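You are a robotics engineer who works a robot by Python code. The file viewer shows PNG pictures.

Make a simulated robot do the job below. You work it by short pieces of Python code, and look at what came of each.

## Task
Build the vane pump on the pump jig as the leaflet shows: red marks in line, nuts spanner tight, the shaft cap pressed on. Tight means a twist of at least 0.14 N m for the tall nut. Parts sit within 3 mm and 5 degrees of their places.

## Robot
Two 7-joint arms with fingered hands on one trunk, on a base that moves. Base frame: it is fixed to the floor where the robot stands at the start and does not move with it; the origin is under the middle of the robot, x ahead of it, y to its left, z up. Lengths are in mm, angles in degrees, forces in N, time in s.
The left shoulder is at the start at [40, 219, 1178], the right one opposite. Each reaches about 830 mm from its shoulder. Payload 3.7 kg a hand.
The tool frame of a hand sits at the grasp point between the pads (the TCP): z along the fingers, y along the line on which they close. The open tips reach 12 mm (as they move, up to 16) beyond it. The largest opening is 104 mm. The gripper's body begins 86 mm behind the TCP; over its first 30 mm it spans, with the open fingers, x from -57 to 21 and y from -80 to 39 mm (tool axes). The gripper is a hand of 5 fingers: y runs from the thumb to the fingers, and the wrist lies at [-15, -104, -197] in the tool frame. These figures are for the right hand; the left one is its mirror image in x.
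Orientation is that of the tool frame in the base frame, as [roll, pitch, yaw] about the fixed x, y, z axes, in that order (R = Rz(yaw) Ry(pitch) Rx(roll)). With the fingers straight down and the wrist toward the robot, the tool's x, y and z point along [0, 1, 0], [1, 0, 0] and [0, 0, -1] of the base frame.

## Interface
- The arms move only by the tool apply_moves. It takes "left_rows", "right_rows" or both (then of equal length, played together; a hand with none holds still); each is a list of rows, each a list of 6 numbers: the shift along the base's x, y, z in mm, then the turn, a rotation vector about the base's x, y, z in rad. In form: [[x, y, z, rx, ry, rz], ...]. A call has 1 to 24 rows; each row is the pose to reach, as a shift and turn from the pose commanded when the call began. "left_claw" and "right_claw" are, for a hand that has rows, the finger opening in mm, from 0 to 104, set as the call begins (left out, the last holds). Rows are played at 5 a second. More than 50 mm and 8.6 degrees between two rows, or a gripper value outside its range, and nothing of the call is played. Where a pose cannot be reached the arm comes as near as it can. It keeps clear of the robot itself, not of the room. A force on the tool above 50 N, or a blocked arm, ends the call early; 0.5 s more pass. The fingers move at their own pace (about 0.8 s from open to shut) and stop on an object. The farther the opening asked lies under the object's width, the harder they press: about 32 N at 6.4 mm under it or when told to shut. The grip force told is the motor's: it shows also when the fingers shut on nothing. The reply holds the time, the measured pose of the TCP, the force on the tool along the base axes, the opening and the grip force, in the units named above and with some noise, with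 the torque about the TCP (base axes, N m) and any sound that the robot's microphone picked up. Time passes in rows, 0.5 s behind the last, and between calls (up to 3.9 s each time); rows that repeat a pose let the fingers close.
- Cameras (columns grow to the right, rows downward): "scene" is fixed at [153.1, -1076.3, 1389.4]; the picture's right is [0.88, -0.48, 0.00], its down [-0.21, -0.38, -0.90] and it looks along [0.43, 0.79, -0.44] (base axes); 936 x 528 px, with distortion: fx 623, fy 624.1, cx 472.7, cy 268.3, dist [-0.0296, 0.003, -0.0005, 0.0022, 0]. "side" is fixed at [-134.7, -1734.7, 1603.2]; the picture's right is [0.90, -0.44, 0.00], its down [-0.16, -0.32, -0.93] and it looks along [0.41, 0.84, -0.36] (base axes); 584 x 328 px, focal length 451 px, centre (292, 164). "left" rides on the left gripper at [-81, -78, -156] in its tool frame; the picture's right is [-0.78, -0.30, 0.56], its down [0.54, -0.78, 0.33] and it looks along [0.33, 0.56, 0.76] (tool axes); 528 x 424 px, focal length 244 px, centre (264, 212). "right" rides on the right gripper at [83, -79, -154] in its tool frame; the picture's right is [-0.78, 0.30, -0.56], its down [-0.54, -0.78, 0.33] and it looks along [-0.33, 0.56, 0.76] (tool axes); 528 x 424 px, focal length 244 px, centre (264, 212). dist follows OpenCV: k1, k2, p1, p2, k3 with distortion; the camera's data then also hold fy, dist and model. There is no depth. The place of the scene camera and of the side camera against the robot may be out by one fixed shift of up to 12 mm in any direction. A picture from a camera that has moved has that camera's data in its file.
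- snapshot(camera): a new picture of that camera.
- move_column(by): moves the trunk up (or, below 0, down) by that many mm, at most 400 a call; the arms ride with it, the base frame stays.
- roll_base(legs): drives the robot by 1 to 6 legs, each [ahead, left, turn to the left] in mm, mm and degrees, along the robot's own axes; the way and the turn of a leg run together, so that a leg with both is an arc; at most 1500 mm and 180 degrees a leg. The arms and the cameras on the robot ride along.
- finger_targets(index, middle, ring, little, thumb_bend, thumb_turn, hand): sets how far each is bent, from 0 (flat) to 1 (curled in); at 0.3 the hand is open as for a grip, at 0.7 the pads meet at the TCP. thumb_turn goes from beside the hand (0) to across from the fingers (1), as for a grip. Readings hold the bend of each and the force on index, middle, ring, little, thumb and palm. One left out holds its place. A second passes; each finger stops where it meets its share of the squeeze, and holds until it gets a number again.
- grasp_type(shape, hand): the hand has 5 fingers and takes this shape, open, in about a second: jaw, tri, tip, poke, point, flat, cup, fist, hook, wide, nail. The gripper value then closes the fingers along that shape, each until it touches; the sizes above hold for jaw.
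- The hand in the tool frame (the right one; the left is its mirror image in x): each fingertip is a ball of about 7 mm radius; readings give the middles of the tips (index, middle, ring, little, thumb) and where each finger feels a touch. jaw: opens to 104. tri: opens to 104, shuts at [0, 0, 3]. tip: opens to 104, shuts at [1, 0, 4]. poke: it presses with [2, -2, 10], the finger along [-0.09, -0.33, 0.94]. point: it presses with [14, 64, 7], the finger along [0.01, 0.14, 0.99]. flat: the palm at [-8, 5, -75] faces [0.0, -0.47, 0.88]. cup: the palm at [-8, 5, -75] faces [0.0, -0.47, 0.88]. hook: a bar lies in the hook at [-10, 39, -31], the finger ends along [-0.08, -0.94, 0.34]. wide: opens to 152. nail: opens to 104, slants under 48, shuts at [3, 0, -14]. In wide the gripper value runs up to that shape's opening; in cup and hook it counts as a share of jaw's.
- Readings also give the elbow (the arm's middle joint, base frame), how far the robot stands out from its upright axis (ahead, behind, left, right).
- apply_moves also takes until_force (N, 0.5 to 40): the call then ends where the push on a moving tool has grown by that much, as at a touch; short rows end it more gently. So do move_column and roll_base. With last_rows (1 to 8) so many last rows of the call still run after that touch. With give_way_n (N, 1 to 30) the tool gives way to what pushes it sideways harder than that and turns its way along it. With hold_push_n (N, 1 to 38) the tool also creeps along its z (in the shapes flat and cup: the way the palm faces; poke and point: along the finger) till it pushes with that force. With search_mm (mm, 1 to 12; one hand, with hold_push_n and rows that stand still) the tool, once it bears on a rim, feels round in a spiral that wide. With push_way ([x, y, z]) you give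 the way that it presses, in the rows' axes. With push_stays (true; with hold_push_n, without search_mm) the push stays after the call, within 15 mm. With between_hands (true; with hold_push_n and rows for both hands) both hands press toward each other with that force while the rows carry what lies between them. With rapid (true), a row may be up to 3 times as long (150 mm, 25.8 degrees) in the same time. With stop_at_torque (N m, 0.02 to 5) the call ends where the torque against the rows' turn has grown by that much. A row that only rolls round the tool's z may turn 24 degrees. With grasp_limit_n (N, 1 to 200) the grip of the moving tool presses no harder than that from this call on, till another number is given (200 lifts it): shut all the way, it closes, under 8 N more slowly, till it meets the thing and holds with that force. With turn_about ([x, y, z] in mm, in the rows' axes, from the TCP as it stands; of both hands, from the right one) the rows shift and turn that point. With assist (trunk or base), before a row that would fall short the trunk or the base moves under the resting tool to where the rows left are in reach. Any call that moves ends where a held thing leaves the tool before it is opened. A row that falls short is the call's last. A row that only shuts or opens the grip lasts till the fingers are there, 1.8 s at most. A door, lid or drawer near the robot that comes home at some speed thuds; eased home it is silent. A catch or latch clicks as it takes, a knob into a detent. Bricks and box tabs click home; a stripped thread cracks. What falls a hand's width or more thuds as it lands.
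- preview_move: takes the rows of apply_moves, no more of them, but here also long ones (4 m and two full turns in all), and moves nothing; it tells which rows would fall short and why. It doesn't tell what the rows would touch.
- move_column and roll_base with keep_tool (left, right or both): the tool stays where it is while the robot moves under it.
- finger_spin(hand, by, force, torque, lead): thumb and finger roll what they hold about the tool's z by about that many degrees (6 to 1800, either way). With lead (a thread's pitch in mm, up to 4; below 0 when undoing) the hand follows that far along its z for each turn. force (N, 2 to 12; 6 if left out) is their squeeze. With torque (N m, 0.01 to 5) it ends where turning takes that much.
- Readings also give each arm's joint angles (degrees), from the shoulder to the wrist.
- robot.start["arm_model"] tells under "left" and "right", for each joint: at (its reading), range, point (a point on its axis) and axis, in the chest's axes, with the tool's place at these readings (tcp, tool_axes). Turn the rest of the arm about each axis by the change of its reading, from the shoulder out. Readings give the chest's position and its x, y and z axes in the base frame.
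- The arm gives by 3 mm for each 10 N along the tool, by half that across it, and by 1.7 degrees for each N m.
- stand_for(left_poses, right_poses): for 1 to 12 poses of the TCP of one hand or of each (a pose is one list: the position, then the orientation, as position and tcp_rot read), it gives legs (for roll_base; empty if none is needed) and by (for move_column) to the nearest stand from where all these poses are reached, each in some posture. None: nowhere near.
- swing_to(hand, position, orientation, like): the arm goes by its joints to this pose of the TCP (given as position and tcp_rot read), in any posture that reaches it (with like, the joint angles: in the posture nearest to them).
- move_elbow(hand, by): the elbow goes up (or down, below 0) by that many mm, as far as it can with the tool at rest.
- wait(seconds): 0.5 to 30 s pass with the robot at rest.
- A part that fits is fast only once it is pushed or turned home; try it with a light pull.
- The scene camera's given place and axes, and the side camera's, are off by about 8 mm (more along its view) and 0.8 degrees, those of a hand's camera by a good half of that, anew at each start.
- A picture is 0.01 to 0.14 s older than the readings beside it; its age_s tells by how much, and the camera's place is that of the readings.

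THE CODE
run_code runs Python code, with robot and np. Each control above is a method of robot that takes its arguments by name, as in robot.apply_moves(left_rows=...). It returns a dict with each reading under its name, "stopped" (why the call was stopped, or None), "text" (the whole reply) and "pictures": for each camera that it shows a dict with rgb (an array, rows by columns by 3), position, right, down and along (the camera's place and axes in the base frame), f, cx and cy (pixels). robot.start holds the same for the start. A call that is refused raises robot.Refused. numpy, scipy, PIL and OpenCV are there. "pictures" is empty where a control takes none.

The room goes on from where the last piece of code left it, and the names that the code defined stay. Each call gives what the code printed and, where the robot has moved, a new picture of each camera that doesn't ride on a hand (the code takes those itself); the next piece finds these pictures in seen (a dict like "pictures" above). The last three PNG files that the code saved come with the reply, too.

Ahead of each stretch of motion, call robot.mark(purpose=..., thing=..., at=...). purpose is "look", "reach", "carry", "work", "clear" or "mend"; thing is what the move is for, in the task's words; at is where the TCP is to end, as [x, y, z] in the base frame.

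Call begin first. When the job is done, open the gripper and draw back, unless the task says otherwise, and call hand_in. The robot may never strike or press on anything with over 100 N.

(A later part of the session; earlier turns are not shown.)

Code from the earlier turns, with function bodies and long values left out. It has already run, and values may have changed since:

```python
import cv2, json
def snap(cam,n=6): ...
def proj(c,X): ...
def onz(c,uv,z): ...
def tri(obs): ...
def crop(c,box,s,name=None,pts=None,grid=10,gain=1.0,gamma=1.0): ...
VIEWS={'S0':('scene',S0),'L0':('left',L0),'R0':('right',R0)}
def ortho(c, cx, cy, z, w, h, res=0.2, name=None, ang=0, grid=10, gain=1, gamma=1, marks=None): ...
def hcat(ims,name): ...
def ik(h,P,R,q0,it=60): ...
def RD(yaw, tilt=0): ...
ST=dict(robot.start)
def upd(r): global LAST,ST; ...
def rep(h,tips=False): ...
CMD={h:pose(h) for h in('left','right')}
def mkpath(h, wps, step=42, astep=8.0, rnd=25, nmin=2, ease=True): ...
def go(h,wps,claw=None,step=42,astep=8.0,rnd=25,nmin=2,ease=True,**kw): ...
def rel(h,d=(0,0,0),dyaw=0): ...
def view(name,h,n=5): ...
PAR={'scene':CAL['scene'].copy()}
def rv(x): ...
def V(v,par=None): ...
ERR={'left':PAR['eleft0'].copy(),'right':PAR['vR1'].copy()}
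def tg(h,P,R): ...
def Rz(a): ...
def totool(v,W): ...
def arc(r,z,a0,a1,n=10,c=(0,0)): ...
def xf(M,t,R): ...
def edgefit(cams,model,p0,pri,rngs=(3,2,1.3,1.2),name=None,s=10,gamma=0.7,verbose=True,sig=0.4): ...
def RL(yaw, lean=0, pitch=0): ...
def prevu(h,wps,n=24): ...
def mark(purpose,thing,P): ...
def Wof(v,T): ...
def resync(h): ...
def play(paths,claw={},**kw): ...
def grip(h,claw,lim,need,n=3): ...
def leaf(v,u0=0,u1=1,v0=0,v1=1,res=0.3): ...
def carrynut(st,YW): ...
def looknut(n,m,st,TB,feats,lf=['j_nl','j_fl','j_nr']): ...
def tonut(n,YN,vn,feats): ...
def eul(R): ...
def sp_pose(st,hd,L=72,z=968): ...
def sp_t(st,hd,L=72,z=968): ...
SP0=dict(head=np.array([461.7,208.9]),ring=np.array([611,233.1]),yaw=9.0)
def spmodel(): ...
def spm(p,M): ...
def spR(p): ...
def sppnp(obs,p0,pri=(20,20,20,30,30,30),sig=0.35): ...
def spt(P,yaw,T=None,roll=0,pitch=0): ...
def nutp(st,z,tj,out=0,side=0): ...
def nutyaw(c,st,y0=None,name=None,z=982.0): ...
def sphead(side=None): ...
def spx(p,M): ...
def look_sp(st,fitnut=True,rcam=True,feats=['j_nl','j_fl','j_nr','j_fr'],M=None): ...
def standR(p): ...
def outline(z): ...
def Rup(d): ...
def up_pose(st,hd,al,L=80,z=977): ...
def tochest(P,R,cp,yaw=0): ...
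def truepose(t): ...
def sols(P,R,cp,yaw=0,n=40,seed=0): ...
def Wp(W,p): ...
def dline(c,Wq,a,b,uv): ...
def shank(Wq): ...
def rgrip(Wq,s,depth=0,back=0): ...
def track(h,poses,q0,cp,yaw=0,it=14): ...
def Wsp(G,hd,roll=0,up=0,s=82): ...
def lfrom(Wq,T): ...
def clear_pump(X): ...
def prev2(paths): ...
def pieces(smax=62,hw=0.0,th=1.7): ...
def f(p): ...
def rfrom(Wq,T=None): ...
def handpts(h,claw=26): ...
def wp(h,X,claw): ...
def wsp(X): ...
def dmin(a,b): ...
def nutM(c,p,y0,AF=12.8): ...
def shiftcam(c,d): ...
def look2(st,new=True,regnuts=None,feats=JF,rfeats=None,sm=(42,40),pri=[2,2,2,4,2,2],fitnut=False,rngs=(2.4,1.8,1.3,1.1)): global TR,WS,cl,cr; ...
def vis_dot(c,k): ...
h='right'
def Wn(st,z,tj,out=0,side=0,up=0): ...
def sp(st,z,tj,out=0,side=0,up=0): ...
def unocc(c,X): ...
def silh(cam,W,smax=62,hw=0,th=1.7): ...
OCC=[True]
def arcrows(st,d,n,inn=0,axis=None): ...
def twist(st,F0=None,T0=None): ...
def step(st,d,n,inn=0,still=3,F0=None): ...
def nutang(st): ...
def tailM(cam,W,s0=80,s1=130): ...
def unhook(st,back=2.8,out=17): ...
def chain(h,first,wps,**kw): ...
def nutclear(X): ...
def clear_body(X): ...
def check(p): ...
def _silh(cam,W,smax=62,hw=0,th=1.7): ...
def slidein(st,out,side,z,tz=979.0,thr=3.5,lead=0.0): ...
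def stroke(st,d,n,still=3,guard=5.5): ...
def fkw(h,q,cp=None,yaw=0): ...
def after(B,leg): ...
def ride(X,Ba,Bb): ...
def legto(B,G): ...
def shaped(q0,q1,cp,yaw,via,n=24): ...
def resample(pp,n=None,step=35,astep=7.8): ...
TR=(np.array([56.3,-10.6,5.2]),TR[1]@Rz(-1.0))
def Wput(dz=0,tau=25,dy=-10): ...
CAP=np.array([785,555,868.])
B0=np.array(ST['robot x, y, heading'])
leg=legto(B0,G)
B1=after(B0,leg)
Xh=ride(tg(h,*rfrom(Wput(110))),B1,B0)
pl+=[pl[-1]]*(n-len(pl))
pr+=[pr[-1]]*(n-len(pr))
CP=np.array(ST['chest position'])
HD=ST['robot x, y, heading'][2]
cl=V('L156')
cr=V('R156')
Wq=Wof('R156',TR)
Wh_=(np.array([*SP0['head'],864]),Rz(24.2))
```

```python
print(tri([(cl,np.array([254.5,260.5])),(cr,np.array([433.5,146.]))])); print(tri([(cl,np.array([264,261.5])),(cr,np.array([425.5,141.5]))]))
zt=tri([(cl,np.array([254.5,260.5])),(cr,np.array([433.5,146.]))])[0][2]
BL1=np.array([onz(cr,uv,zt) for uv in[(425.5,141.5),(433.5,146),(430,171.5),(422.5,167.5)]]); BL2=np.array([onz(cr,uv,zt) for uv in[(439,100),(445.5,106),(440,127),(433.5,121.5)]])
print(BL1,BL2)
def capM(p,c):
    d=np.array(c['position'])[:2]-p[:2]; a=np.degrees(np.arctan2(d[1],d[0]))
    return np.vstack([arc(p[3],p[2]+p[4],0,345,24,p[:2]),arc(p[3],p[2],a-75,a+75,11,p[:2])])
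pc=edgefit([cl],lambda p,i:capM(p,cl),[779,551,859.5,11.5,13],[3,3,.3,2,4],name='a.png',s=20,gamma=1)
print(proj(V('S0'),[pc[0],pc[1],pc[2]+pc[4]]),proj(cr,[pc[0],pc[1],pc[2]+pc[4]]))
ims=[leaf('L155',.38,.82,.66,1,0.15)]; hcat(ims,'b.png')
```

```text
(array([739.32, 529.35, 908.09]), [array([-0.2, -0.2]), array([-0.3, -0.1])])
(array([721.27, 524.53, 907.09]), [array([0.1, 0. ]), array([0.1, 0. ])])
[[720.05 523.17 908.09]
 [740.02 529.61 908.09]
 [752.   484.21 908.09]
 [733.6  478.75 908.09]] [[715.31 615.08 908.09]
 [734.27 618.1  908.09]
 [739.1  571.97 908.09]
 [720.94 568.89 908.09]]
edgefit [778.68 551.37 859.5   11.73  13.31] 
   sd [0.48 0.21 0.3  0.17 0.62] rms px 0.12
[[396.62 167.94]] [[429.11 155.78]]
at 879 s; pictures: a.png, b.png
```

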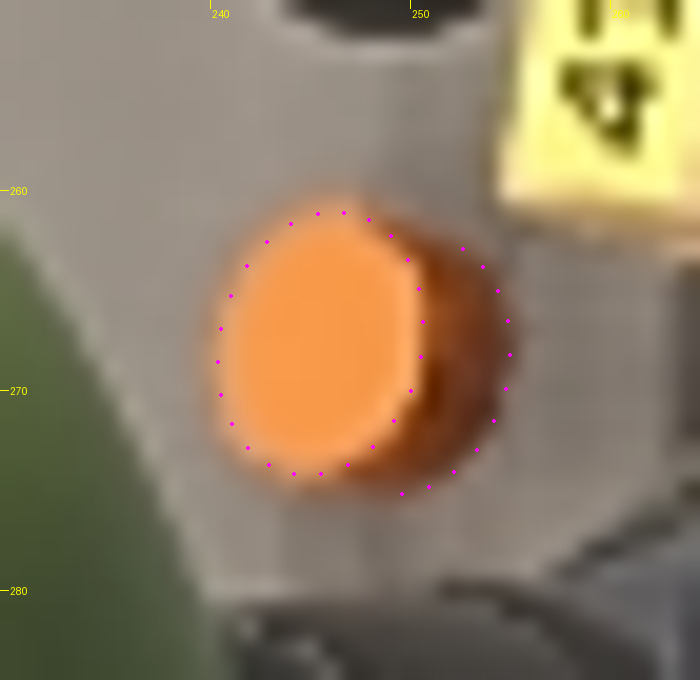

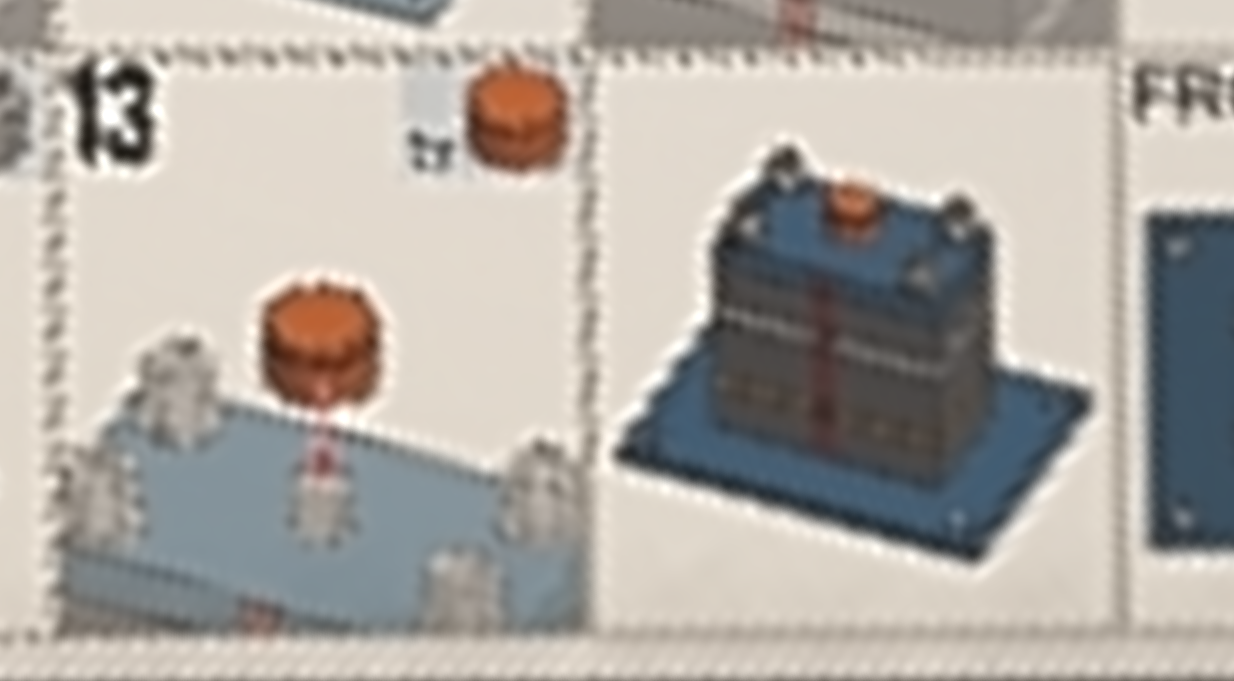

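```python
CAP=np.array([pc[0],pc[1],859.5])
def blockdist(X):
    out=[]
    for B in(BL1,BL2):
        d=-cv2.pointPolygonTest(B[:,:2].astype(np.float32).reshape(-1,1,2),(float(X[0]),float(X[1])),True)
        out.append(np.hypot(max(d,0),max(X[2]-908.5,0)))
    return min(out)
def lhand(claw):
    o=claw/2+7
    P=[[-8.5,o,4,8],[8.5,o,4,8],[0,-o,3,9],[-10,o+12,-20,11],[10,o+12,-20,11],[-10,o+24,-45,12],[10,o+24,-45,12],[0,-o-10,-14,11],[0,-o-20,-32,13],[0,-o-22,-62,24],[28,20,-45,11],[44,17,-50,11],[0,0,-105,25]]
    return np.array(P,float)
qL=np.array(ST['left_joint angles'])
for yaw in(-60,-70,-80):
  for lean in(0,-6):
    R=RL(yaw,lean); P=CAP+[0,0,12.5]; H=lhand(36); X=P+H[:,:3]@R.T
    q,e,m=ik('left',*tochest(P,R,CP,HD),qL,it=30)
    print(yaw,lean,'clear %.0f'%min(blockdist(x)-r for x,r in zip(X,H[:,3])),np.round(q),'e%.0f'%e,'wrist',np.round(P+R@[15,-104,-197]))
    r=prevu('left',[tg('left',P+[0,0,90],R),tg('left',P,R)],8)
```

```text
-60 0 clear 6 [ 64.  49. -73.  40. 116. -57. -67.] e0 wrist [ 740.  649. 1069.]
9 rows: every row is in reach
left fingertips at the last pose, as now bent (base frame): [[781.0, 533.0, 867.0], [797.0, 542.0, 867.0], [797.0, 573.0, 927.0], [806.0, 579.0, 933.0], [770.0, 570.0, 868.0]]
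-60 -6 clear 3 [ 64.  54. -76.  51. 113. -48. -63.] e0 wrist [ 722.  639. 1069.]
9 rows: every row is in reach
left fingertips at the last pose, as now bent (base frame): [[781.0, 533.0, 866.0], [797.0, 542.0, 868.0], [792.0, 570.0, 929.0], [801.0, 576.0, 936.0], [770.0, 571.0, 868.0]]
-70 0 clear 12 [ 67.  42. -70.  24. 117. -68. -83.] e0 wrist [ 757.  654. 1069.]
9 rows: every row is in reach
left fingertips at the last pose, as now bent (base frame): [[777.0, 533.0, 867.0], [794.0, 539.0, 867.0], [800.0, 569.0, 927.0], [810.0, 574.0, 933.0], [773.0, 572.0, 868.0]]
-70 -6 clear 8 [ 64.  50. -72.  41. 116. -57. -78.] e0 wrist [ 738.  647. 1069.]
9 rows: every row is in reach
left fingertips at the last pose, as now bent (base frame): [[778.0, 533.0, 866.0], [795.0, 539.0, 868.0], [795.0, 567.0, 929.0], [804.0, 571.0, 936.0], [773.0, 572.0, 868.0]]
-80 0 clear 18 [  72.   32.  -74.    2.  122.  -79. -101.] e12 wrist [ 775.  656. 1069.]
9 rows: left hand would fall short: row 6, 7, 8 (row 6: the arm is stretched; short by 10.0 mm and 0.0 degrees; the last pose is in reach with the trunk moved by -100.0 mm; with assist the robot looks for a place from which the rows are in reach)
left fingertips at the last pose, as now bent (base frame): [[774.0, 534.0, 867.0], [791.0, 537.0, 867.0], [803.0, 565.0, 927.0], [813.0, 568.0, 933.0], [776.0, 573.0, 868.0]]
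-80 -6 clear 13 [ 66.  43. -70.  27. 117. -68. -94.] e0 wrist [ 755.  653. 1069.]
9 rows: every row is in reach
left fingertips at the last pose, as now bent (base frame): [[774.0, 534.0, 866.0], [792.0, 537.0, 868.0], [797.0, 564.0, 929.0], [807.0, 567.0, 936.0], [776.0, 573.0, 868.0]]
at 879 s; pictures: scene, side
```

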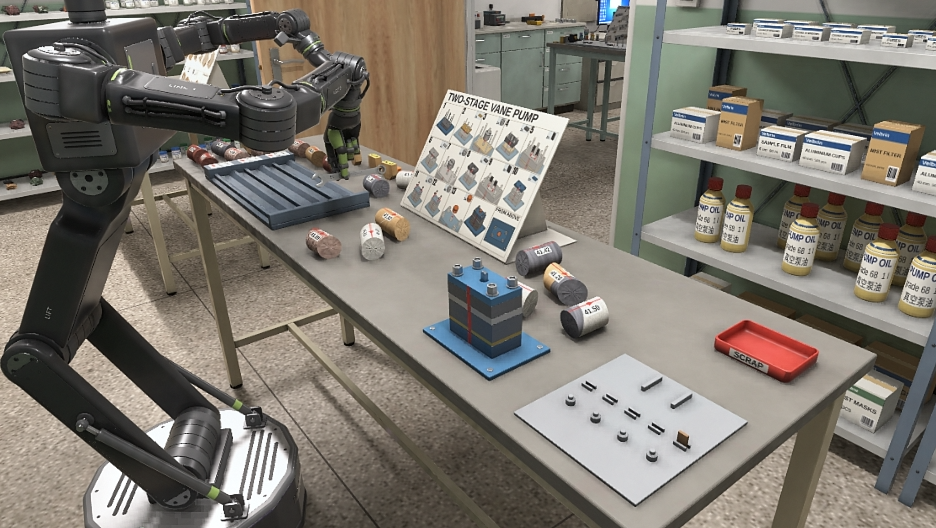

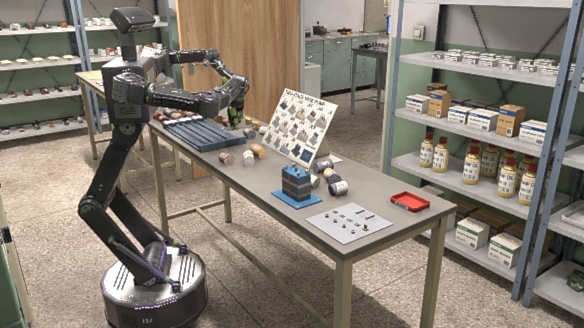

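```python
mark('carry','spanner',tg(h,*rfrom(Wput(0))))
upd(robot.move_column(by=-70)); resync('left'); resync('right'); rep('right',True); rep('left'); CP=np.array(ST['chest position']); print(CP)
view('R157','right',8); PAR['vR157']=ERR['right'].copy(); view('L157','left',8); PAR['vL157']=ERR['left'].copy(); cr=V('R157'); cl=V('L157')
Wq=Wof('R157',(TR[0]+[-.5,-2.3,0],TR[1]@rv([0,2.3,0])))
OCC[0]=False; M=_silh(cr,Wq,48,.3,1.4)
q=edgefit([cr],lambda p,i:xf(M,*Wp(Wq,p)),np.zeros(6),[1.5,1.5,1.0,1.5,2,1.0],rngs=(3,2.2,1.5,1.1),name='a.png',gamma=1)
TRp=totool('R157',Wp(Wq,q)); print(TRp)
YC=-75; Lo=tg('left',CAP+[0,0,70],RD(YC))
prevu('left',[tg('left',[730,540,1000],RD(-64)),Lo,tg('left',CAP+[0,0,12.5],RD(YC))],12) and None
print(ik('left',*tochest(CAP+[0,0,12.5],RD(YC),CP,HD),qL,it=30))
```

```text
right t 879.9 P [518.1 208.8 916.8] yaw 91.4 z [-0.02 -0.33 -0.94] F [-0.3, -0.4, -0.4] T [-0.01, -0.05, 0.02] w 0.1 ff [6.6, 5.7, 0.0, 0.1, 11.9, 0.1] q [77.5, 8.8, -77.3, 78.8, 88.2, -85.6, -41.3] stop None
  tips [[9.1, 4.3, 4.7], [-10.2, 5.9, 4.4], [-24.8, -3.9, -66.7], [-36.2, -6.2, -71.4], [-1.2, -8.4, 2.2]] bend [0.7, 0.7, 1.0, 1.0, 0.68, 1.0]
left t 879.9 P [ 608.3  512.9 1003.6] yaw -42.2 z [-0.  0. -1.] F [-0.4, -0.3, -0.3] T [0.02, 0.01, 0.02] w 24.5 ff [0.1, 0.1, 0.1, 0.1, 0.1, 0.0] q [101.7, 85.8, -95.3, 115.6, 88.7, -58.8, 7.8] stop None
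[  83.7  320.1 1167.4]
edgefit [ 2.43  1.43 -0.14  8.4  -1.19 -0.24] 
   sd [0.29 0.1  0.93 0.36 0.43 0.89] rms px 0.28
(array([ 53.35, -11.56,   4.81]), array([[-0.95,  0.28, -0.15],
       [ 0.14, -0.05, -0.99],
       [-0.29, -0.96,  0.01]]))
8 rows: every row is in reach
left fingertips at the last pose, as now bent (base frame): [[774.0, 531.0, 868.0], [792.0, 536.0, 868.0], [800.0, 565.0, 928.0], [811.0, 569.0, 934.0], [773.0, 570.0, 869.0]]
(array([ 74.04,  45.24, -72.8 ,  29.67, 116.09, -74.39, -80.53]), np.float64(2.775819783652236e-13), np.float64(27.669009501961124))
at 880 s; pictures: scene, side, a.png
```

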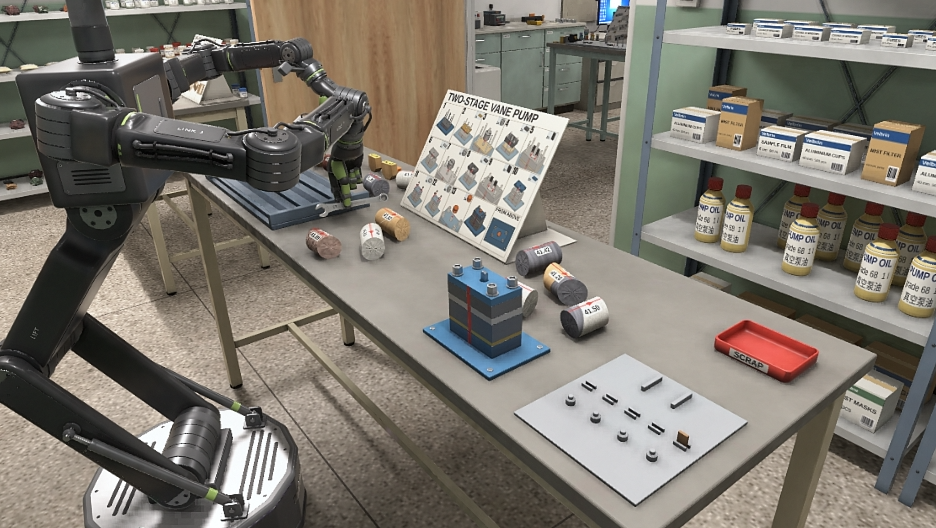

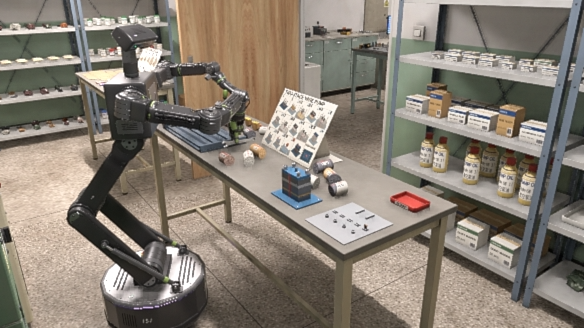

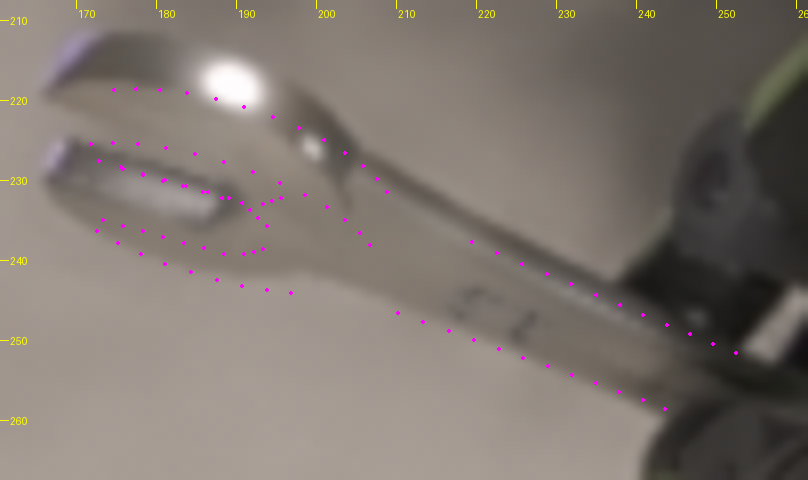

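```python
TR=(np.array([56.4,-9.7,5.0]),TR[1])
pl=mkpath('left',[tg('left',[740,542,995],RD(-66)),Lo],step=26,astep=5,rnd=20)
pr=mkpath(h,[tg(h,*rfrom(Wput(6)))],step=6); n=max(len(pl),len(pr)); pl+=[pl[-1]]*(n-len(pl)); pr+=[pr[-1]]*(n-len(pr))
print(n,[round(min(blockdist(x)-r for x,r in zip(P+lhand(36)[:,:3]@R.T,lhand(36)[:,3]))) for P,R in pl])
play({'left':pl,'right':pr},{'left':36}); rep('left',True); rep(h)
go(h,[tg(h,*rfrom(Wput(-4)))],step=2.0,until_force=2.0,ease=False); rep(h,True); print(ST['right_touch'])
view('R158','right',8); view('L158','left',8); PAR['vR158']=ERR['right'].copy(); PAR['vL158']=ERR['left'].copy()
sc=snap('scene',8)
hcat([crop(V('R158'),(140,170,330,320),4.5,gamma=0.8),crop(sc,(290,170,400,250),8)],'a.png')
crop(V('L158'),(150,150,380,380),4,'b.png',pts=proj(V('L158'),capM(pc,V('L158'))[:,:3]))
```

```text
10 [107, 92, 81, 75, 73, 68, 51, 35, 29, 30]
left t 882.5 P [778.3 552.1 929.7] yaw -74.9 z [-0.  0. -1.] F [0.4, -0.1, -0.3] T [0.01, -0.02, 0.0] w 35.9 ff [0.0, 0.1, 0.1, 0.0, 0.1, 0.0] q [84.3, 50.5, -86.4, 37.4, 123.9, -74.9, -75.3] stop None
  tips [[-9.3, 24.7, 4.1], [9.3, 24.9, 4.5], [24.4, -6.5, -55.8], [35.7, -7.6, -62.4], [-0.2, -26.0, 3.4]] bend [0.56, 0.56, 0.95, 0.96, 0.56, 1.0]
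right t 882.5 P [518.6 208.5 879.8] yaw 91.4 z [-0.01 -0.31 -0.95] F [0.7, -0.3, -0.4] T [0.02, 0.02, 0.0] w 0.1 ff [6.6, 5.8, 0.0, 0.0, 11.8, 0.0] q [73.4, 10.1, -78.3, 79.4, 85.8, -81.9, -43.4] stop None
ENDED EARLY stopped in row 4 (right hand): the force on the tool changed by as much as was asked; the commanded pose now lies on the row's line, as far along as the tool got
right t 883.9 P [517.7 210.2 875.8] yaw 91.5 z [-0.01 -0.31 -0.95] F [-0.4, -0.7, 0.2] T [0.02, 0.04, 0.01] w 0.0 ff [6.6, 6.0, 0.0, 0.0, 12.8, 0.1] q [73.0, 9.9, -78.5, 79.0, 85.5, -81.6, -43.7] stop stopped in row 4 (right hand): the force on the tool changed by as much as was asked; the commanded pose now lies on the row's line, as far along as the tool got
  tips [[9.1, 4.3, 4.7], [-10.2, 5.9, 4.4], [-24.8, -3.9, -66.7], [-36.2, -6.2, -71.4], [-1.2, -8.4, 2.2]] bend [0.7, 0.7, 1.0, 1.0, 0.68, 1.0]
[[8.7, -0.2, 2.9], [-10.8, 2.2, 3.0], None, None, [-1.1, -4.7, 3.2]]
at 884 s; pictures: scene, side, a.png, b.png
```

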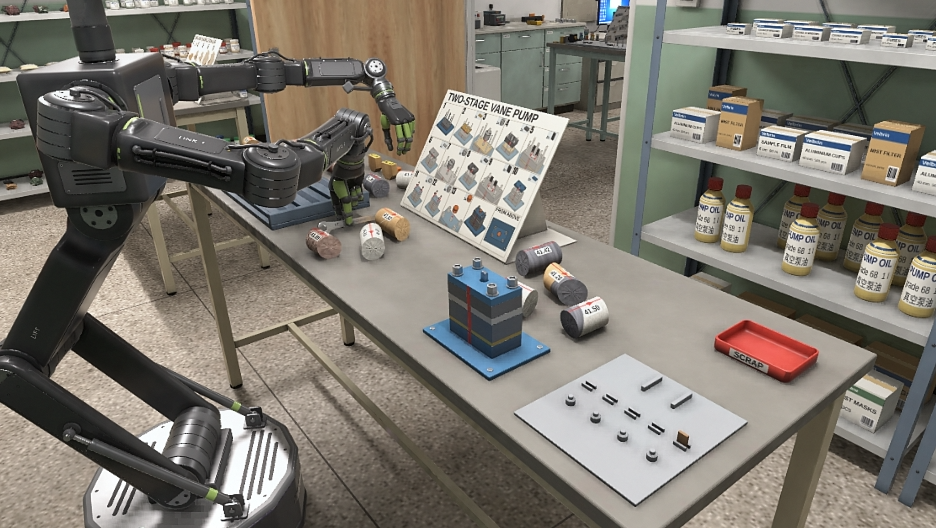

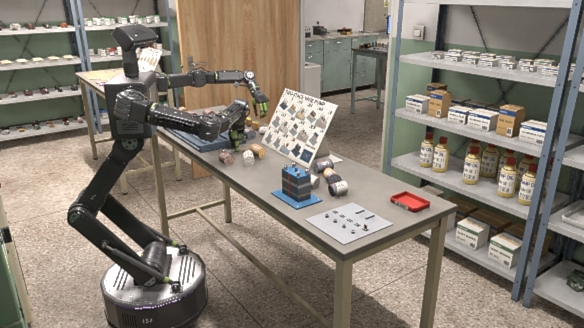

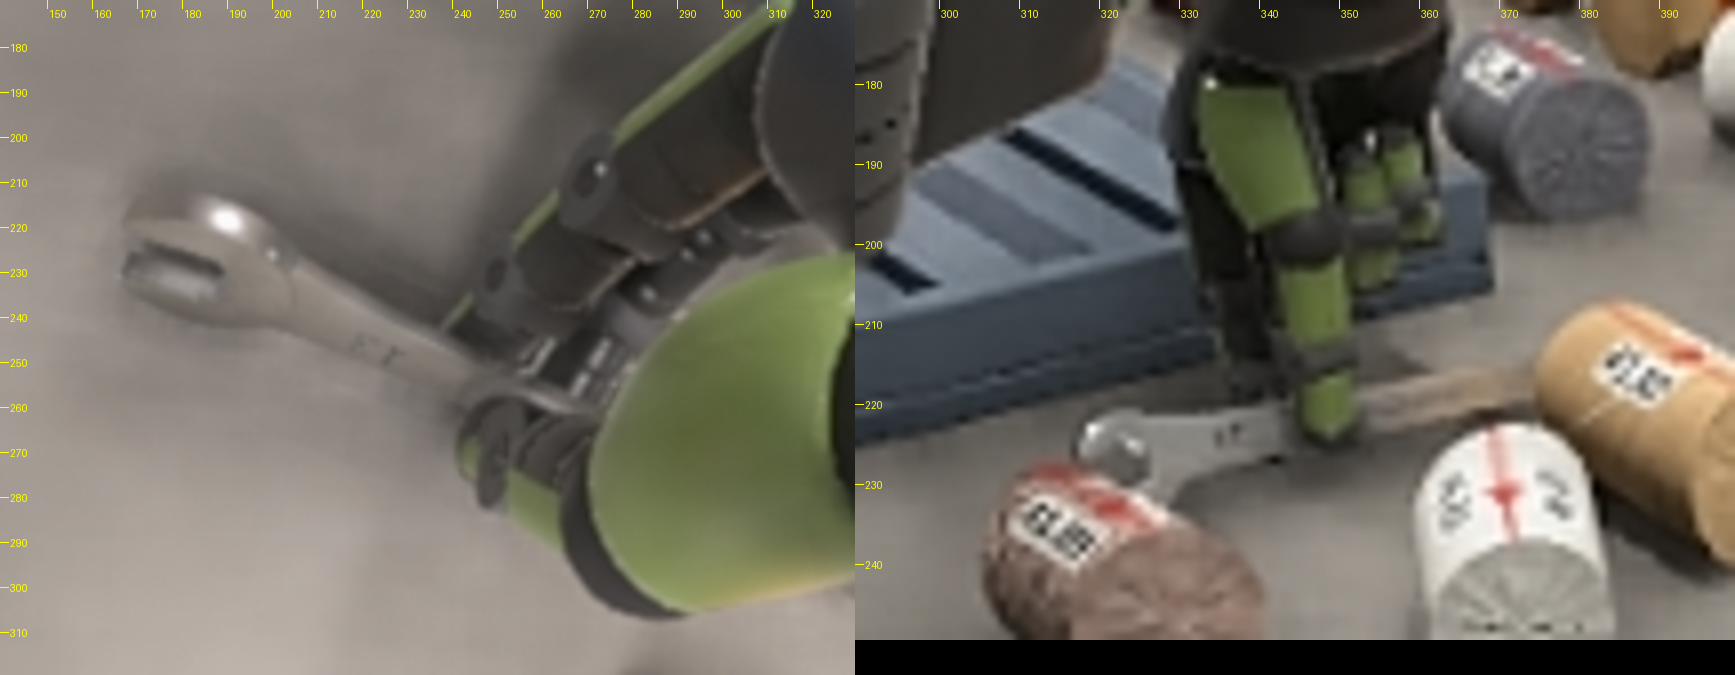

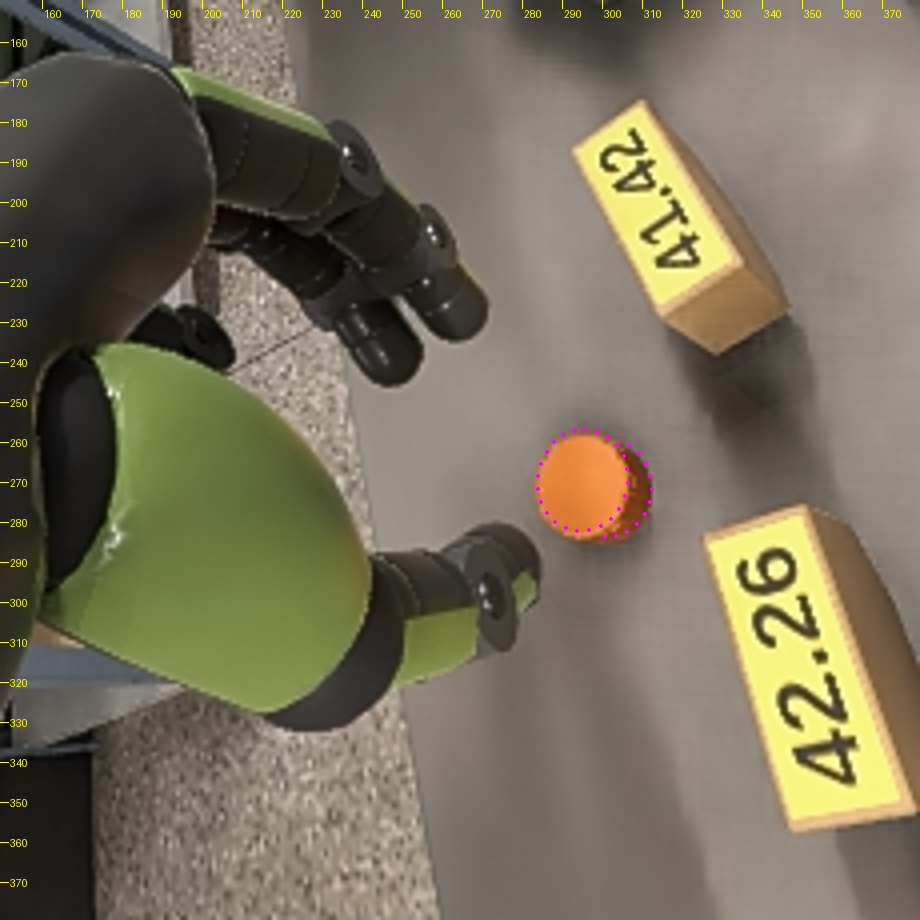

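```python
zb=-CMD[h][1][:,2]
p=[rel(h,zb*d+[0,y,0]) for d,y in((3,1),(6,3),(10,4),(22,4),(45,3),(75,0),(100,-4),(110,-6))]
mark('clear','spanner',p[-1]); play({h:p},{h:34}); rep(h,True); print([l for l in LAST['text'].split('\n') if l.split(':')[0] not in ST])
view('R159','right',8); PAR['vR159']=ERR['right'].copy(); cr=V('R159'); sc=snap('scene',8)
hcat([crop(cr,(120,130,380,330),3.4,gamma=0.8,pts=proj(cr,xf(outline(0),*Wh_)[:,:3])),crop(sc,(290,180,400,260),8)],'a.png')
view('L159','left',10); PAR['vL159']=ERR['left'].copy(); cl=V('L159')
pc2=edgefit([cl],lambda p,i:capM(p,cl),pc+[0,1,0,0,0],[3,3,.2,2,4],name='b.png',s=20,gamma=1)
```

```text
right t 885.9 P [520.1 236.5 980.1] yaw 91.4 z [-0.01 -0.31 -0.95] F [-0.5, 0.2, 0.7] T [-0.01, -0.03, 0.04] w 35.0 ff [0.0, 0.1, 0.0, 0.0, 0.1, 0.0] q [82.1, 5.2, -72.1, 78.4, 91.0, -90.6, -37.7] stop None
  tips [[8.7, 24.1, 3.5], [-9.8, 23.9, 3.7], [-25.7, -6.8, -55.6], [-37.6, -8.4, -61.5], [0.0, -25.2, 2.3]] bend [0.57, 0.57, 0.95, 0.96, 0.55, 1.0]
[]
edgefit [778.99 552.27 859.5   11.88  12.95] 
   sd [0.22 0.14 0.2  0.1  0.49] rms px 0.20
at 886 s; pictures: scene, side, a.png, b.png
```

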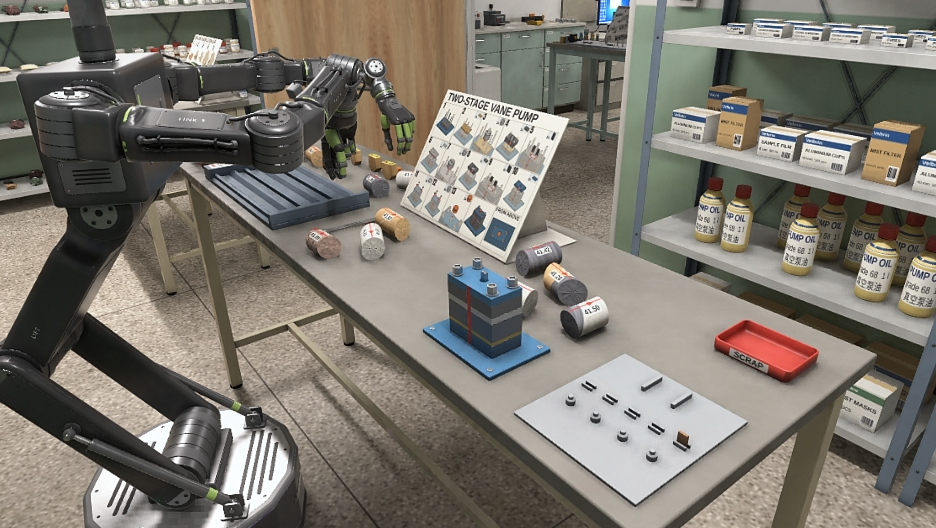

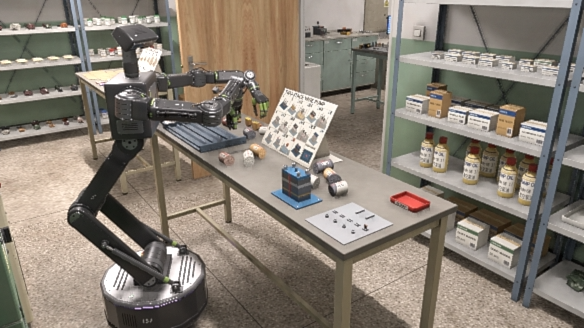

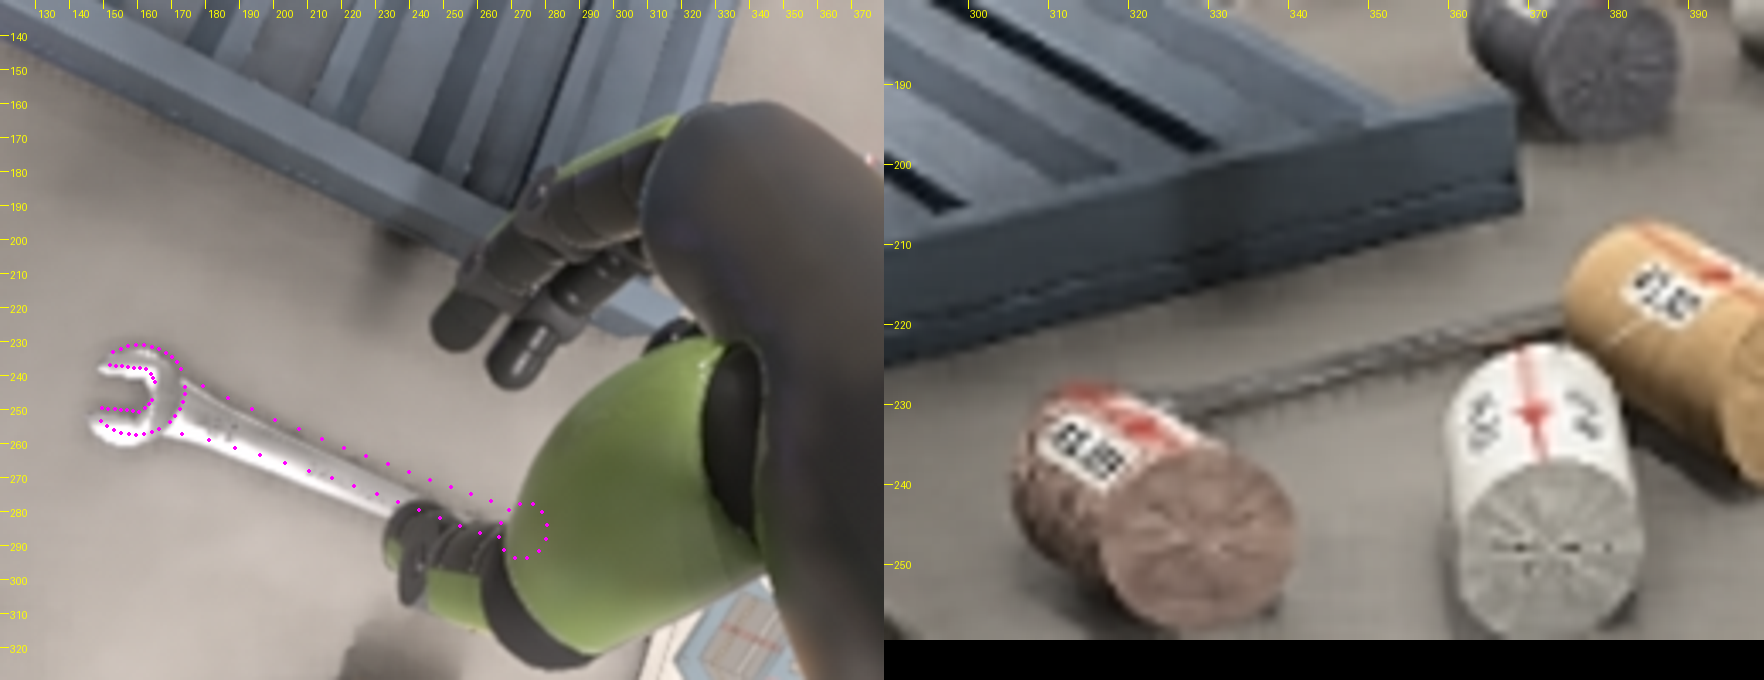

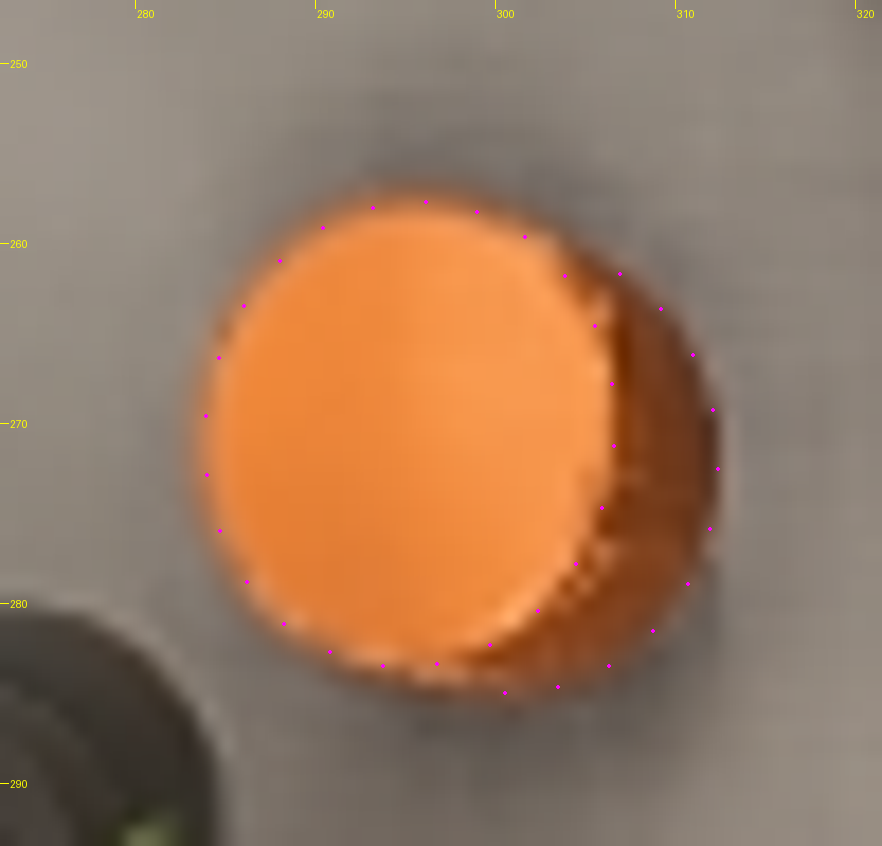

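```python
h='left'; pc=pc2; CAP=np.array([pc[0],pc[1],859.5]); X=tg(h,CAP+[0,0,13.2],RD(YC))
mark('reach','shaft cap',X)
go(h,[tg(h,CAP+[0,0,45],RD(YC)),tg(h,CAP+[0,0,18],RD(YC))],step=14,rnd=5); rep(h)
view('L160','left',8); PAR['vL160']=ERR[h].copy(); cl=V('L160')
pc3=edgefit([cl],lambda p,i:capM(p,cl)[[k for k in range(35) if k not in range(2,9)]],pc,[3,3,.1,.1,.1],name='b.png',s=16,gamma=1)
crop(cl,(200,190,360,330),6,'a.png',pts=proj(cl,capM(pc,cl)[:,:3]))
```

```text
left t 887.9 P [777.8 552.  877.4] yaw -74.9 z [ 0.  0. -1.] F [-0.3, 0.6, -0.2] T [-0.01, 0.02, 0.02] w 35.9 ff [0.0, 0.0, 0.0, 0.0, 0.1, 0.1] q [77.9, 48.1, -83.9, 33.0, 124.6, -72.0, -80.2] stop None
edgefit [778.84 552.91 859.5   11.87  12.96] 
   sd [0.13 0.12 0.1  0.07 0.1 ] rms px 0.27
at 888 s; pictures: scene, side, b.png, a.png
```

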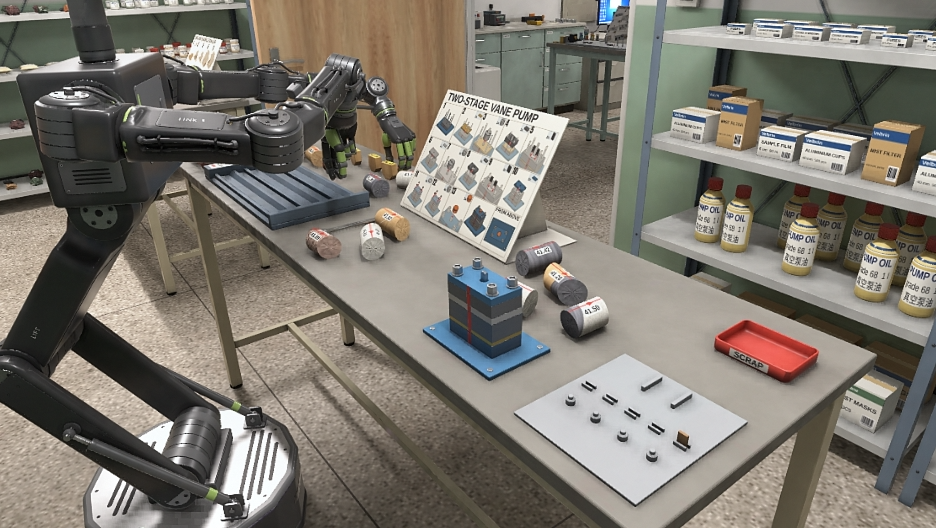

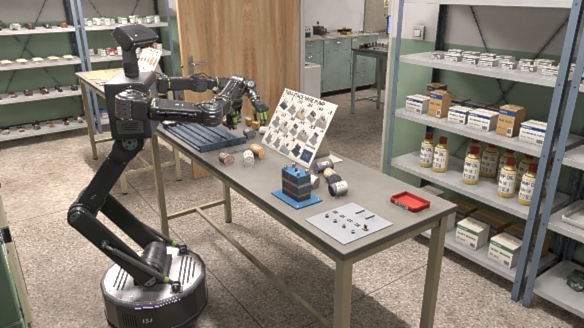

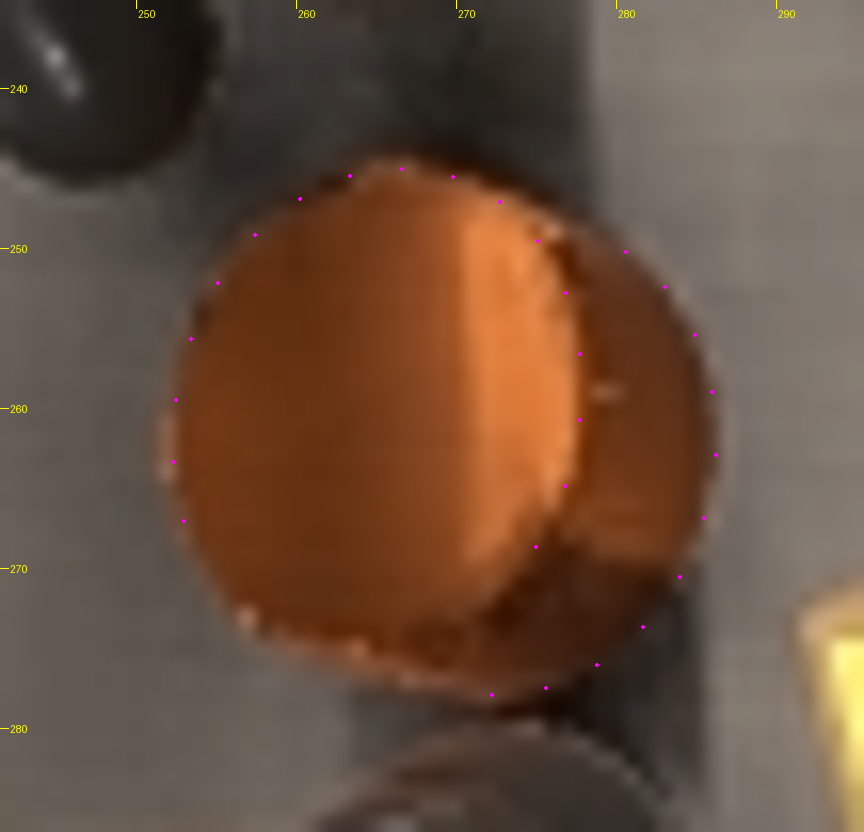

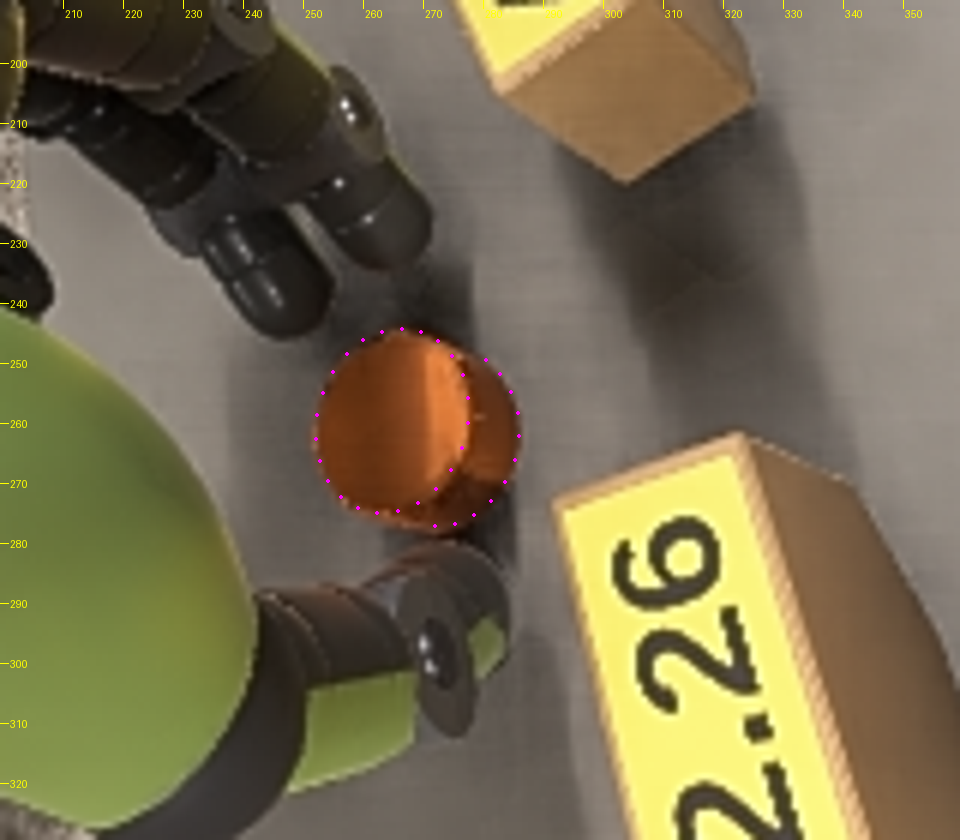

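```python
from PIL import Image
c=snap('left',4)
Image.fromarray(np.clip(c['rgb'],0,255).astype(np.uint8)).resize((1056,848),Image.BICUBIC).save('l.png')
import os; print(sorted(os.listdir('.'))[:200])
```

```text
['.link', '.mark', '.new', '.shown', 'a.png', 'b.png', 'c.png', 'f.png', 'l.png', 'n.png', 'n_nut1_29.png', 'n_nut2_35.png', 'n_nut3_12.png', 'n_nut4_0.png', 'n_nut4_15.png', 'n_nut4_30.png', 'n_nut4_45.png', 'n_st_fl.png', 'n_st_fr.png', 'n_st_nl.png', 'n_st_nr.png', 'now.json', 'pics', 'printed.txt', 'r.png']
at 888 s; pictures: l.png
```

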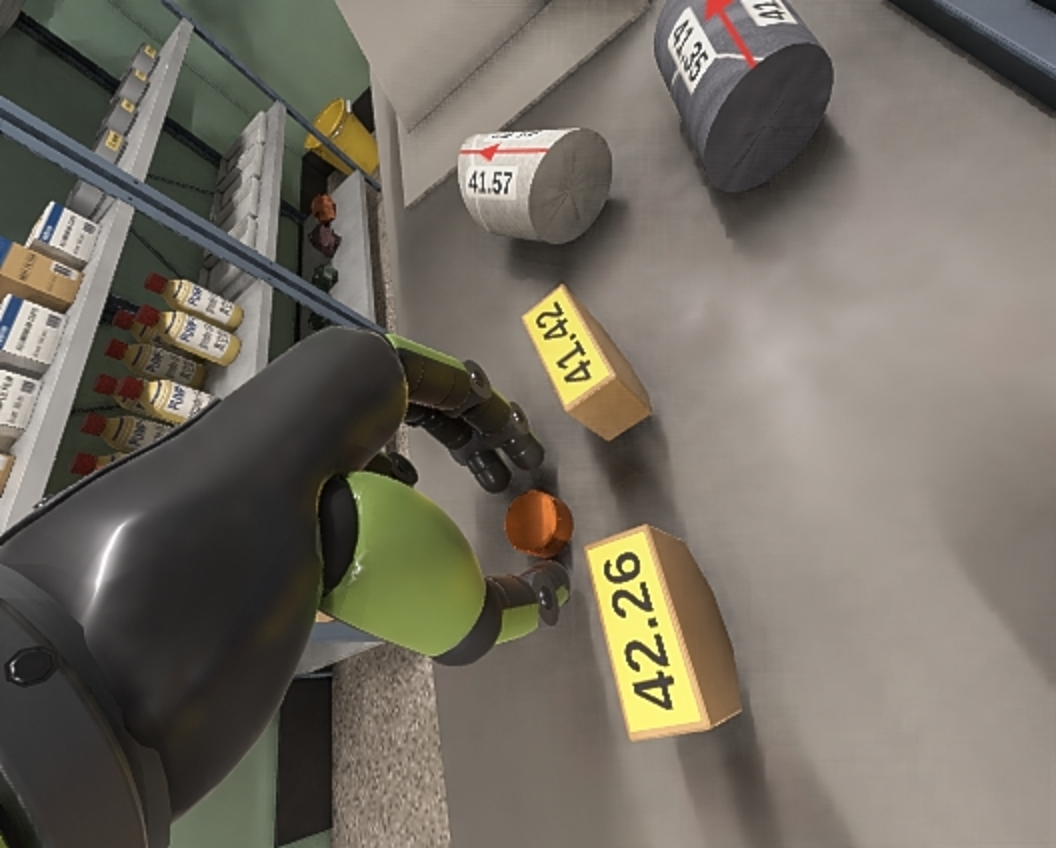

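```python
c=view('L161','left',10)
a=crop(c,(235,225,305,295),12,gamma=0.7)
b=leaf([k for k in VIEWS if k.startswith('L')][0]) if False else None
a.save('a.png')
print(list(VIEWS)[:20]); print(os.listdir('pics')[:10])
```

```text
['S0', 'L0', 'R0', 'L1', 'L3', 'R1', 'R2', 'R3', 'R4', 'R5', 'R6', 'R7', 'L5', 'L4', 'L6', 'L7', 'L8', 'L9', 'L10', 'L11']
['1831_scene.json', '1583_right.json', '3819_right.png', '1297_scene.json', '738_right.png', '1694_scene.json', '1644_right.json', '4567_left.json', '2458_right.png', '3016_scene.png']
at 888 s; pictures: a.png
```

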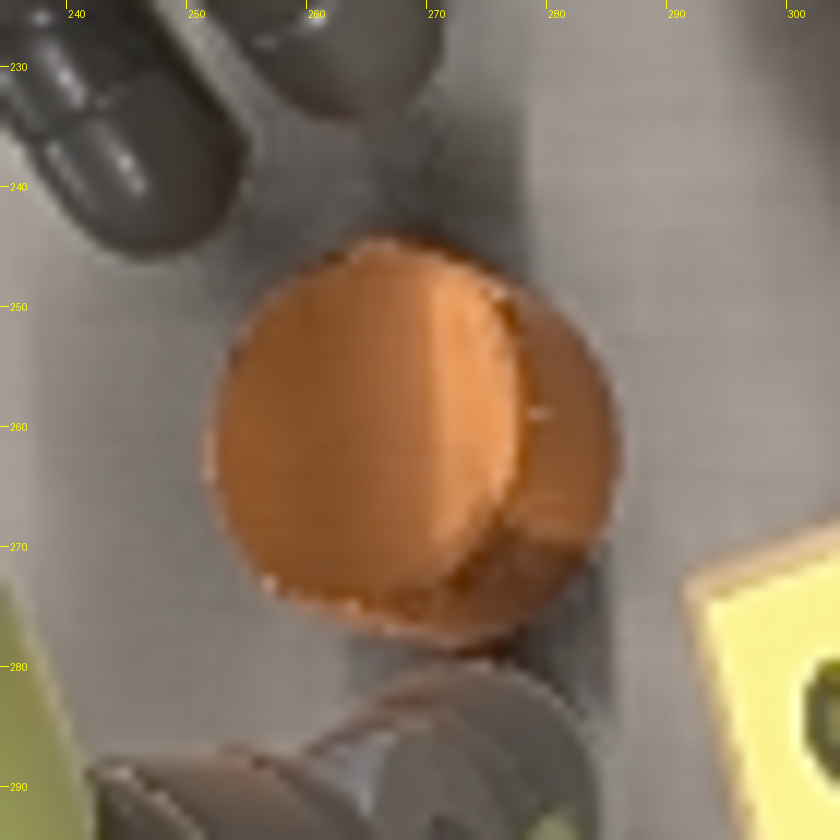

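```python
h='left'
T=tg(h,CAP+[0,0,13],RD(YC))
mark('reach','shaft cap',CAP+[0,0,13])
go(h,[T],step=3,until_force=3); rep(h)
ok=grip(h,0,12,8); print(ok)
c=view('L162','left',8)
crop(c,(225,215,315,305),10,'a.png',gamma=0.7)
```

```text
left t 888.8 P [778.5 553.4 872.8] yaw -74.9 z [-0.  0. -1.] F [0.2, 0.2, 0.2] T [-0.02, 0.0, 0.02] w 35.9 ff [0.0, 0.1, 0.0, 0.0, 0.1, 0.0] q [77.2, 47.7, -83.6, 32.2, 124.7, -71.9, -80.9] stop None
left t 890.8 P [778.5 553.3 872.9] yaw -74.9 z [-0.  0. -1.] F [0.3, 0.1, -0.5] T [0.04, 0.04, 0.0] w 15.4 ff [4.1, 5.6, 0.1, 0.1, 9.1, 0.0] q [77.2, 47.7, -83.6, 32.2, 124.7, -71.9, -80.9] stop None
  tips [[-9.5, 13.0, 4.4], [7.6, 12.9, 4.1], [25.9, -5.9, -62.7], [36.6, -7.0, -67.7], [-0.1, -17.2, 2.7]] bend [0.65, 0.65, 1.0, 1.0, 0.62, 1.0]
True
at 891 s; pictures: scene, side, a.png
```

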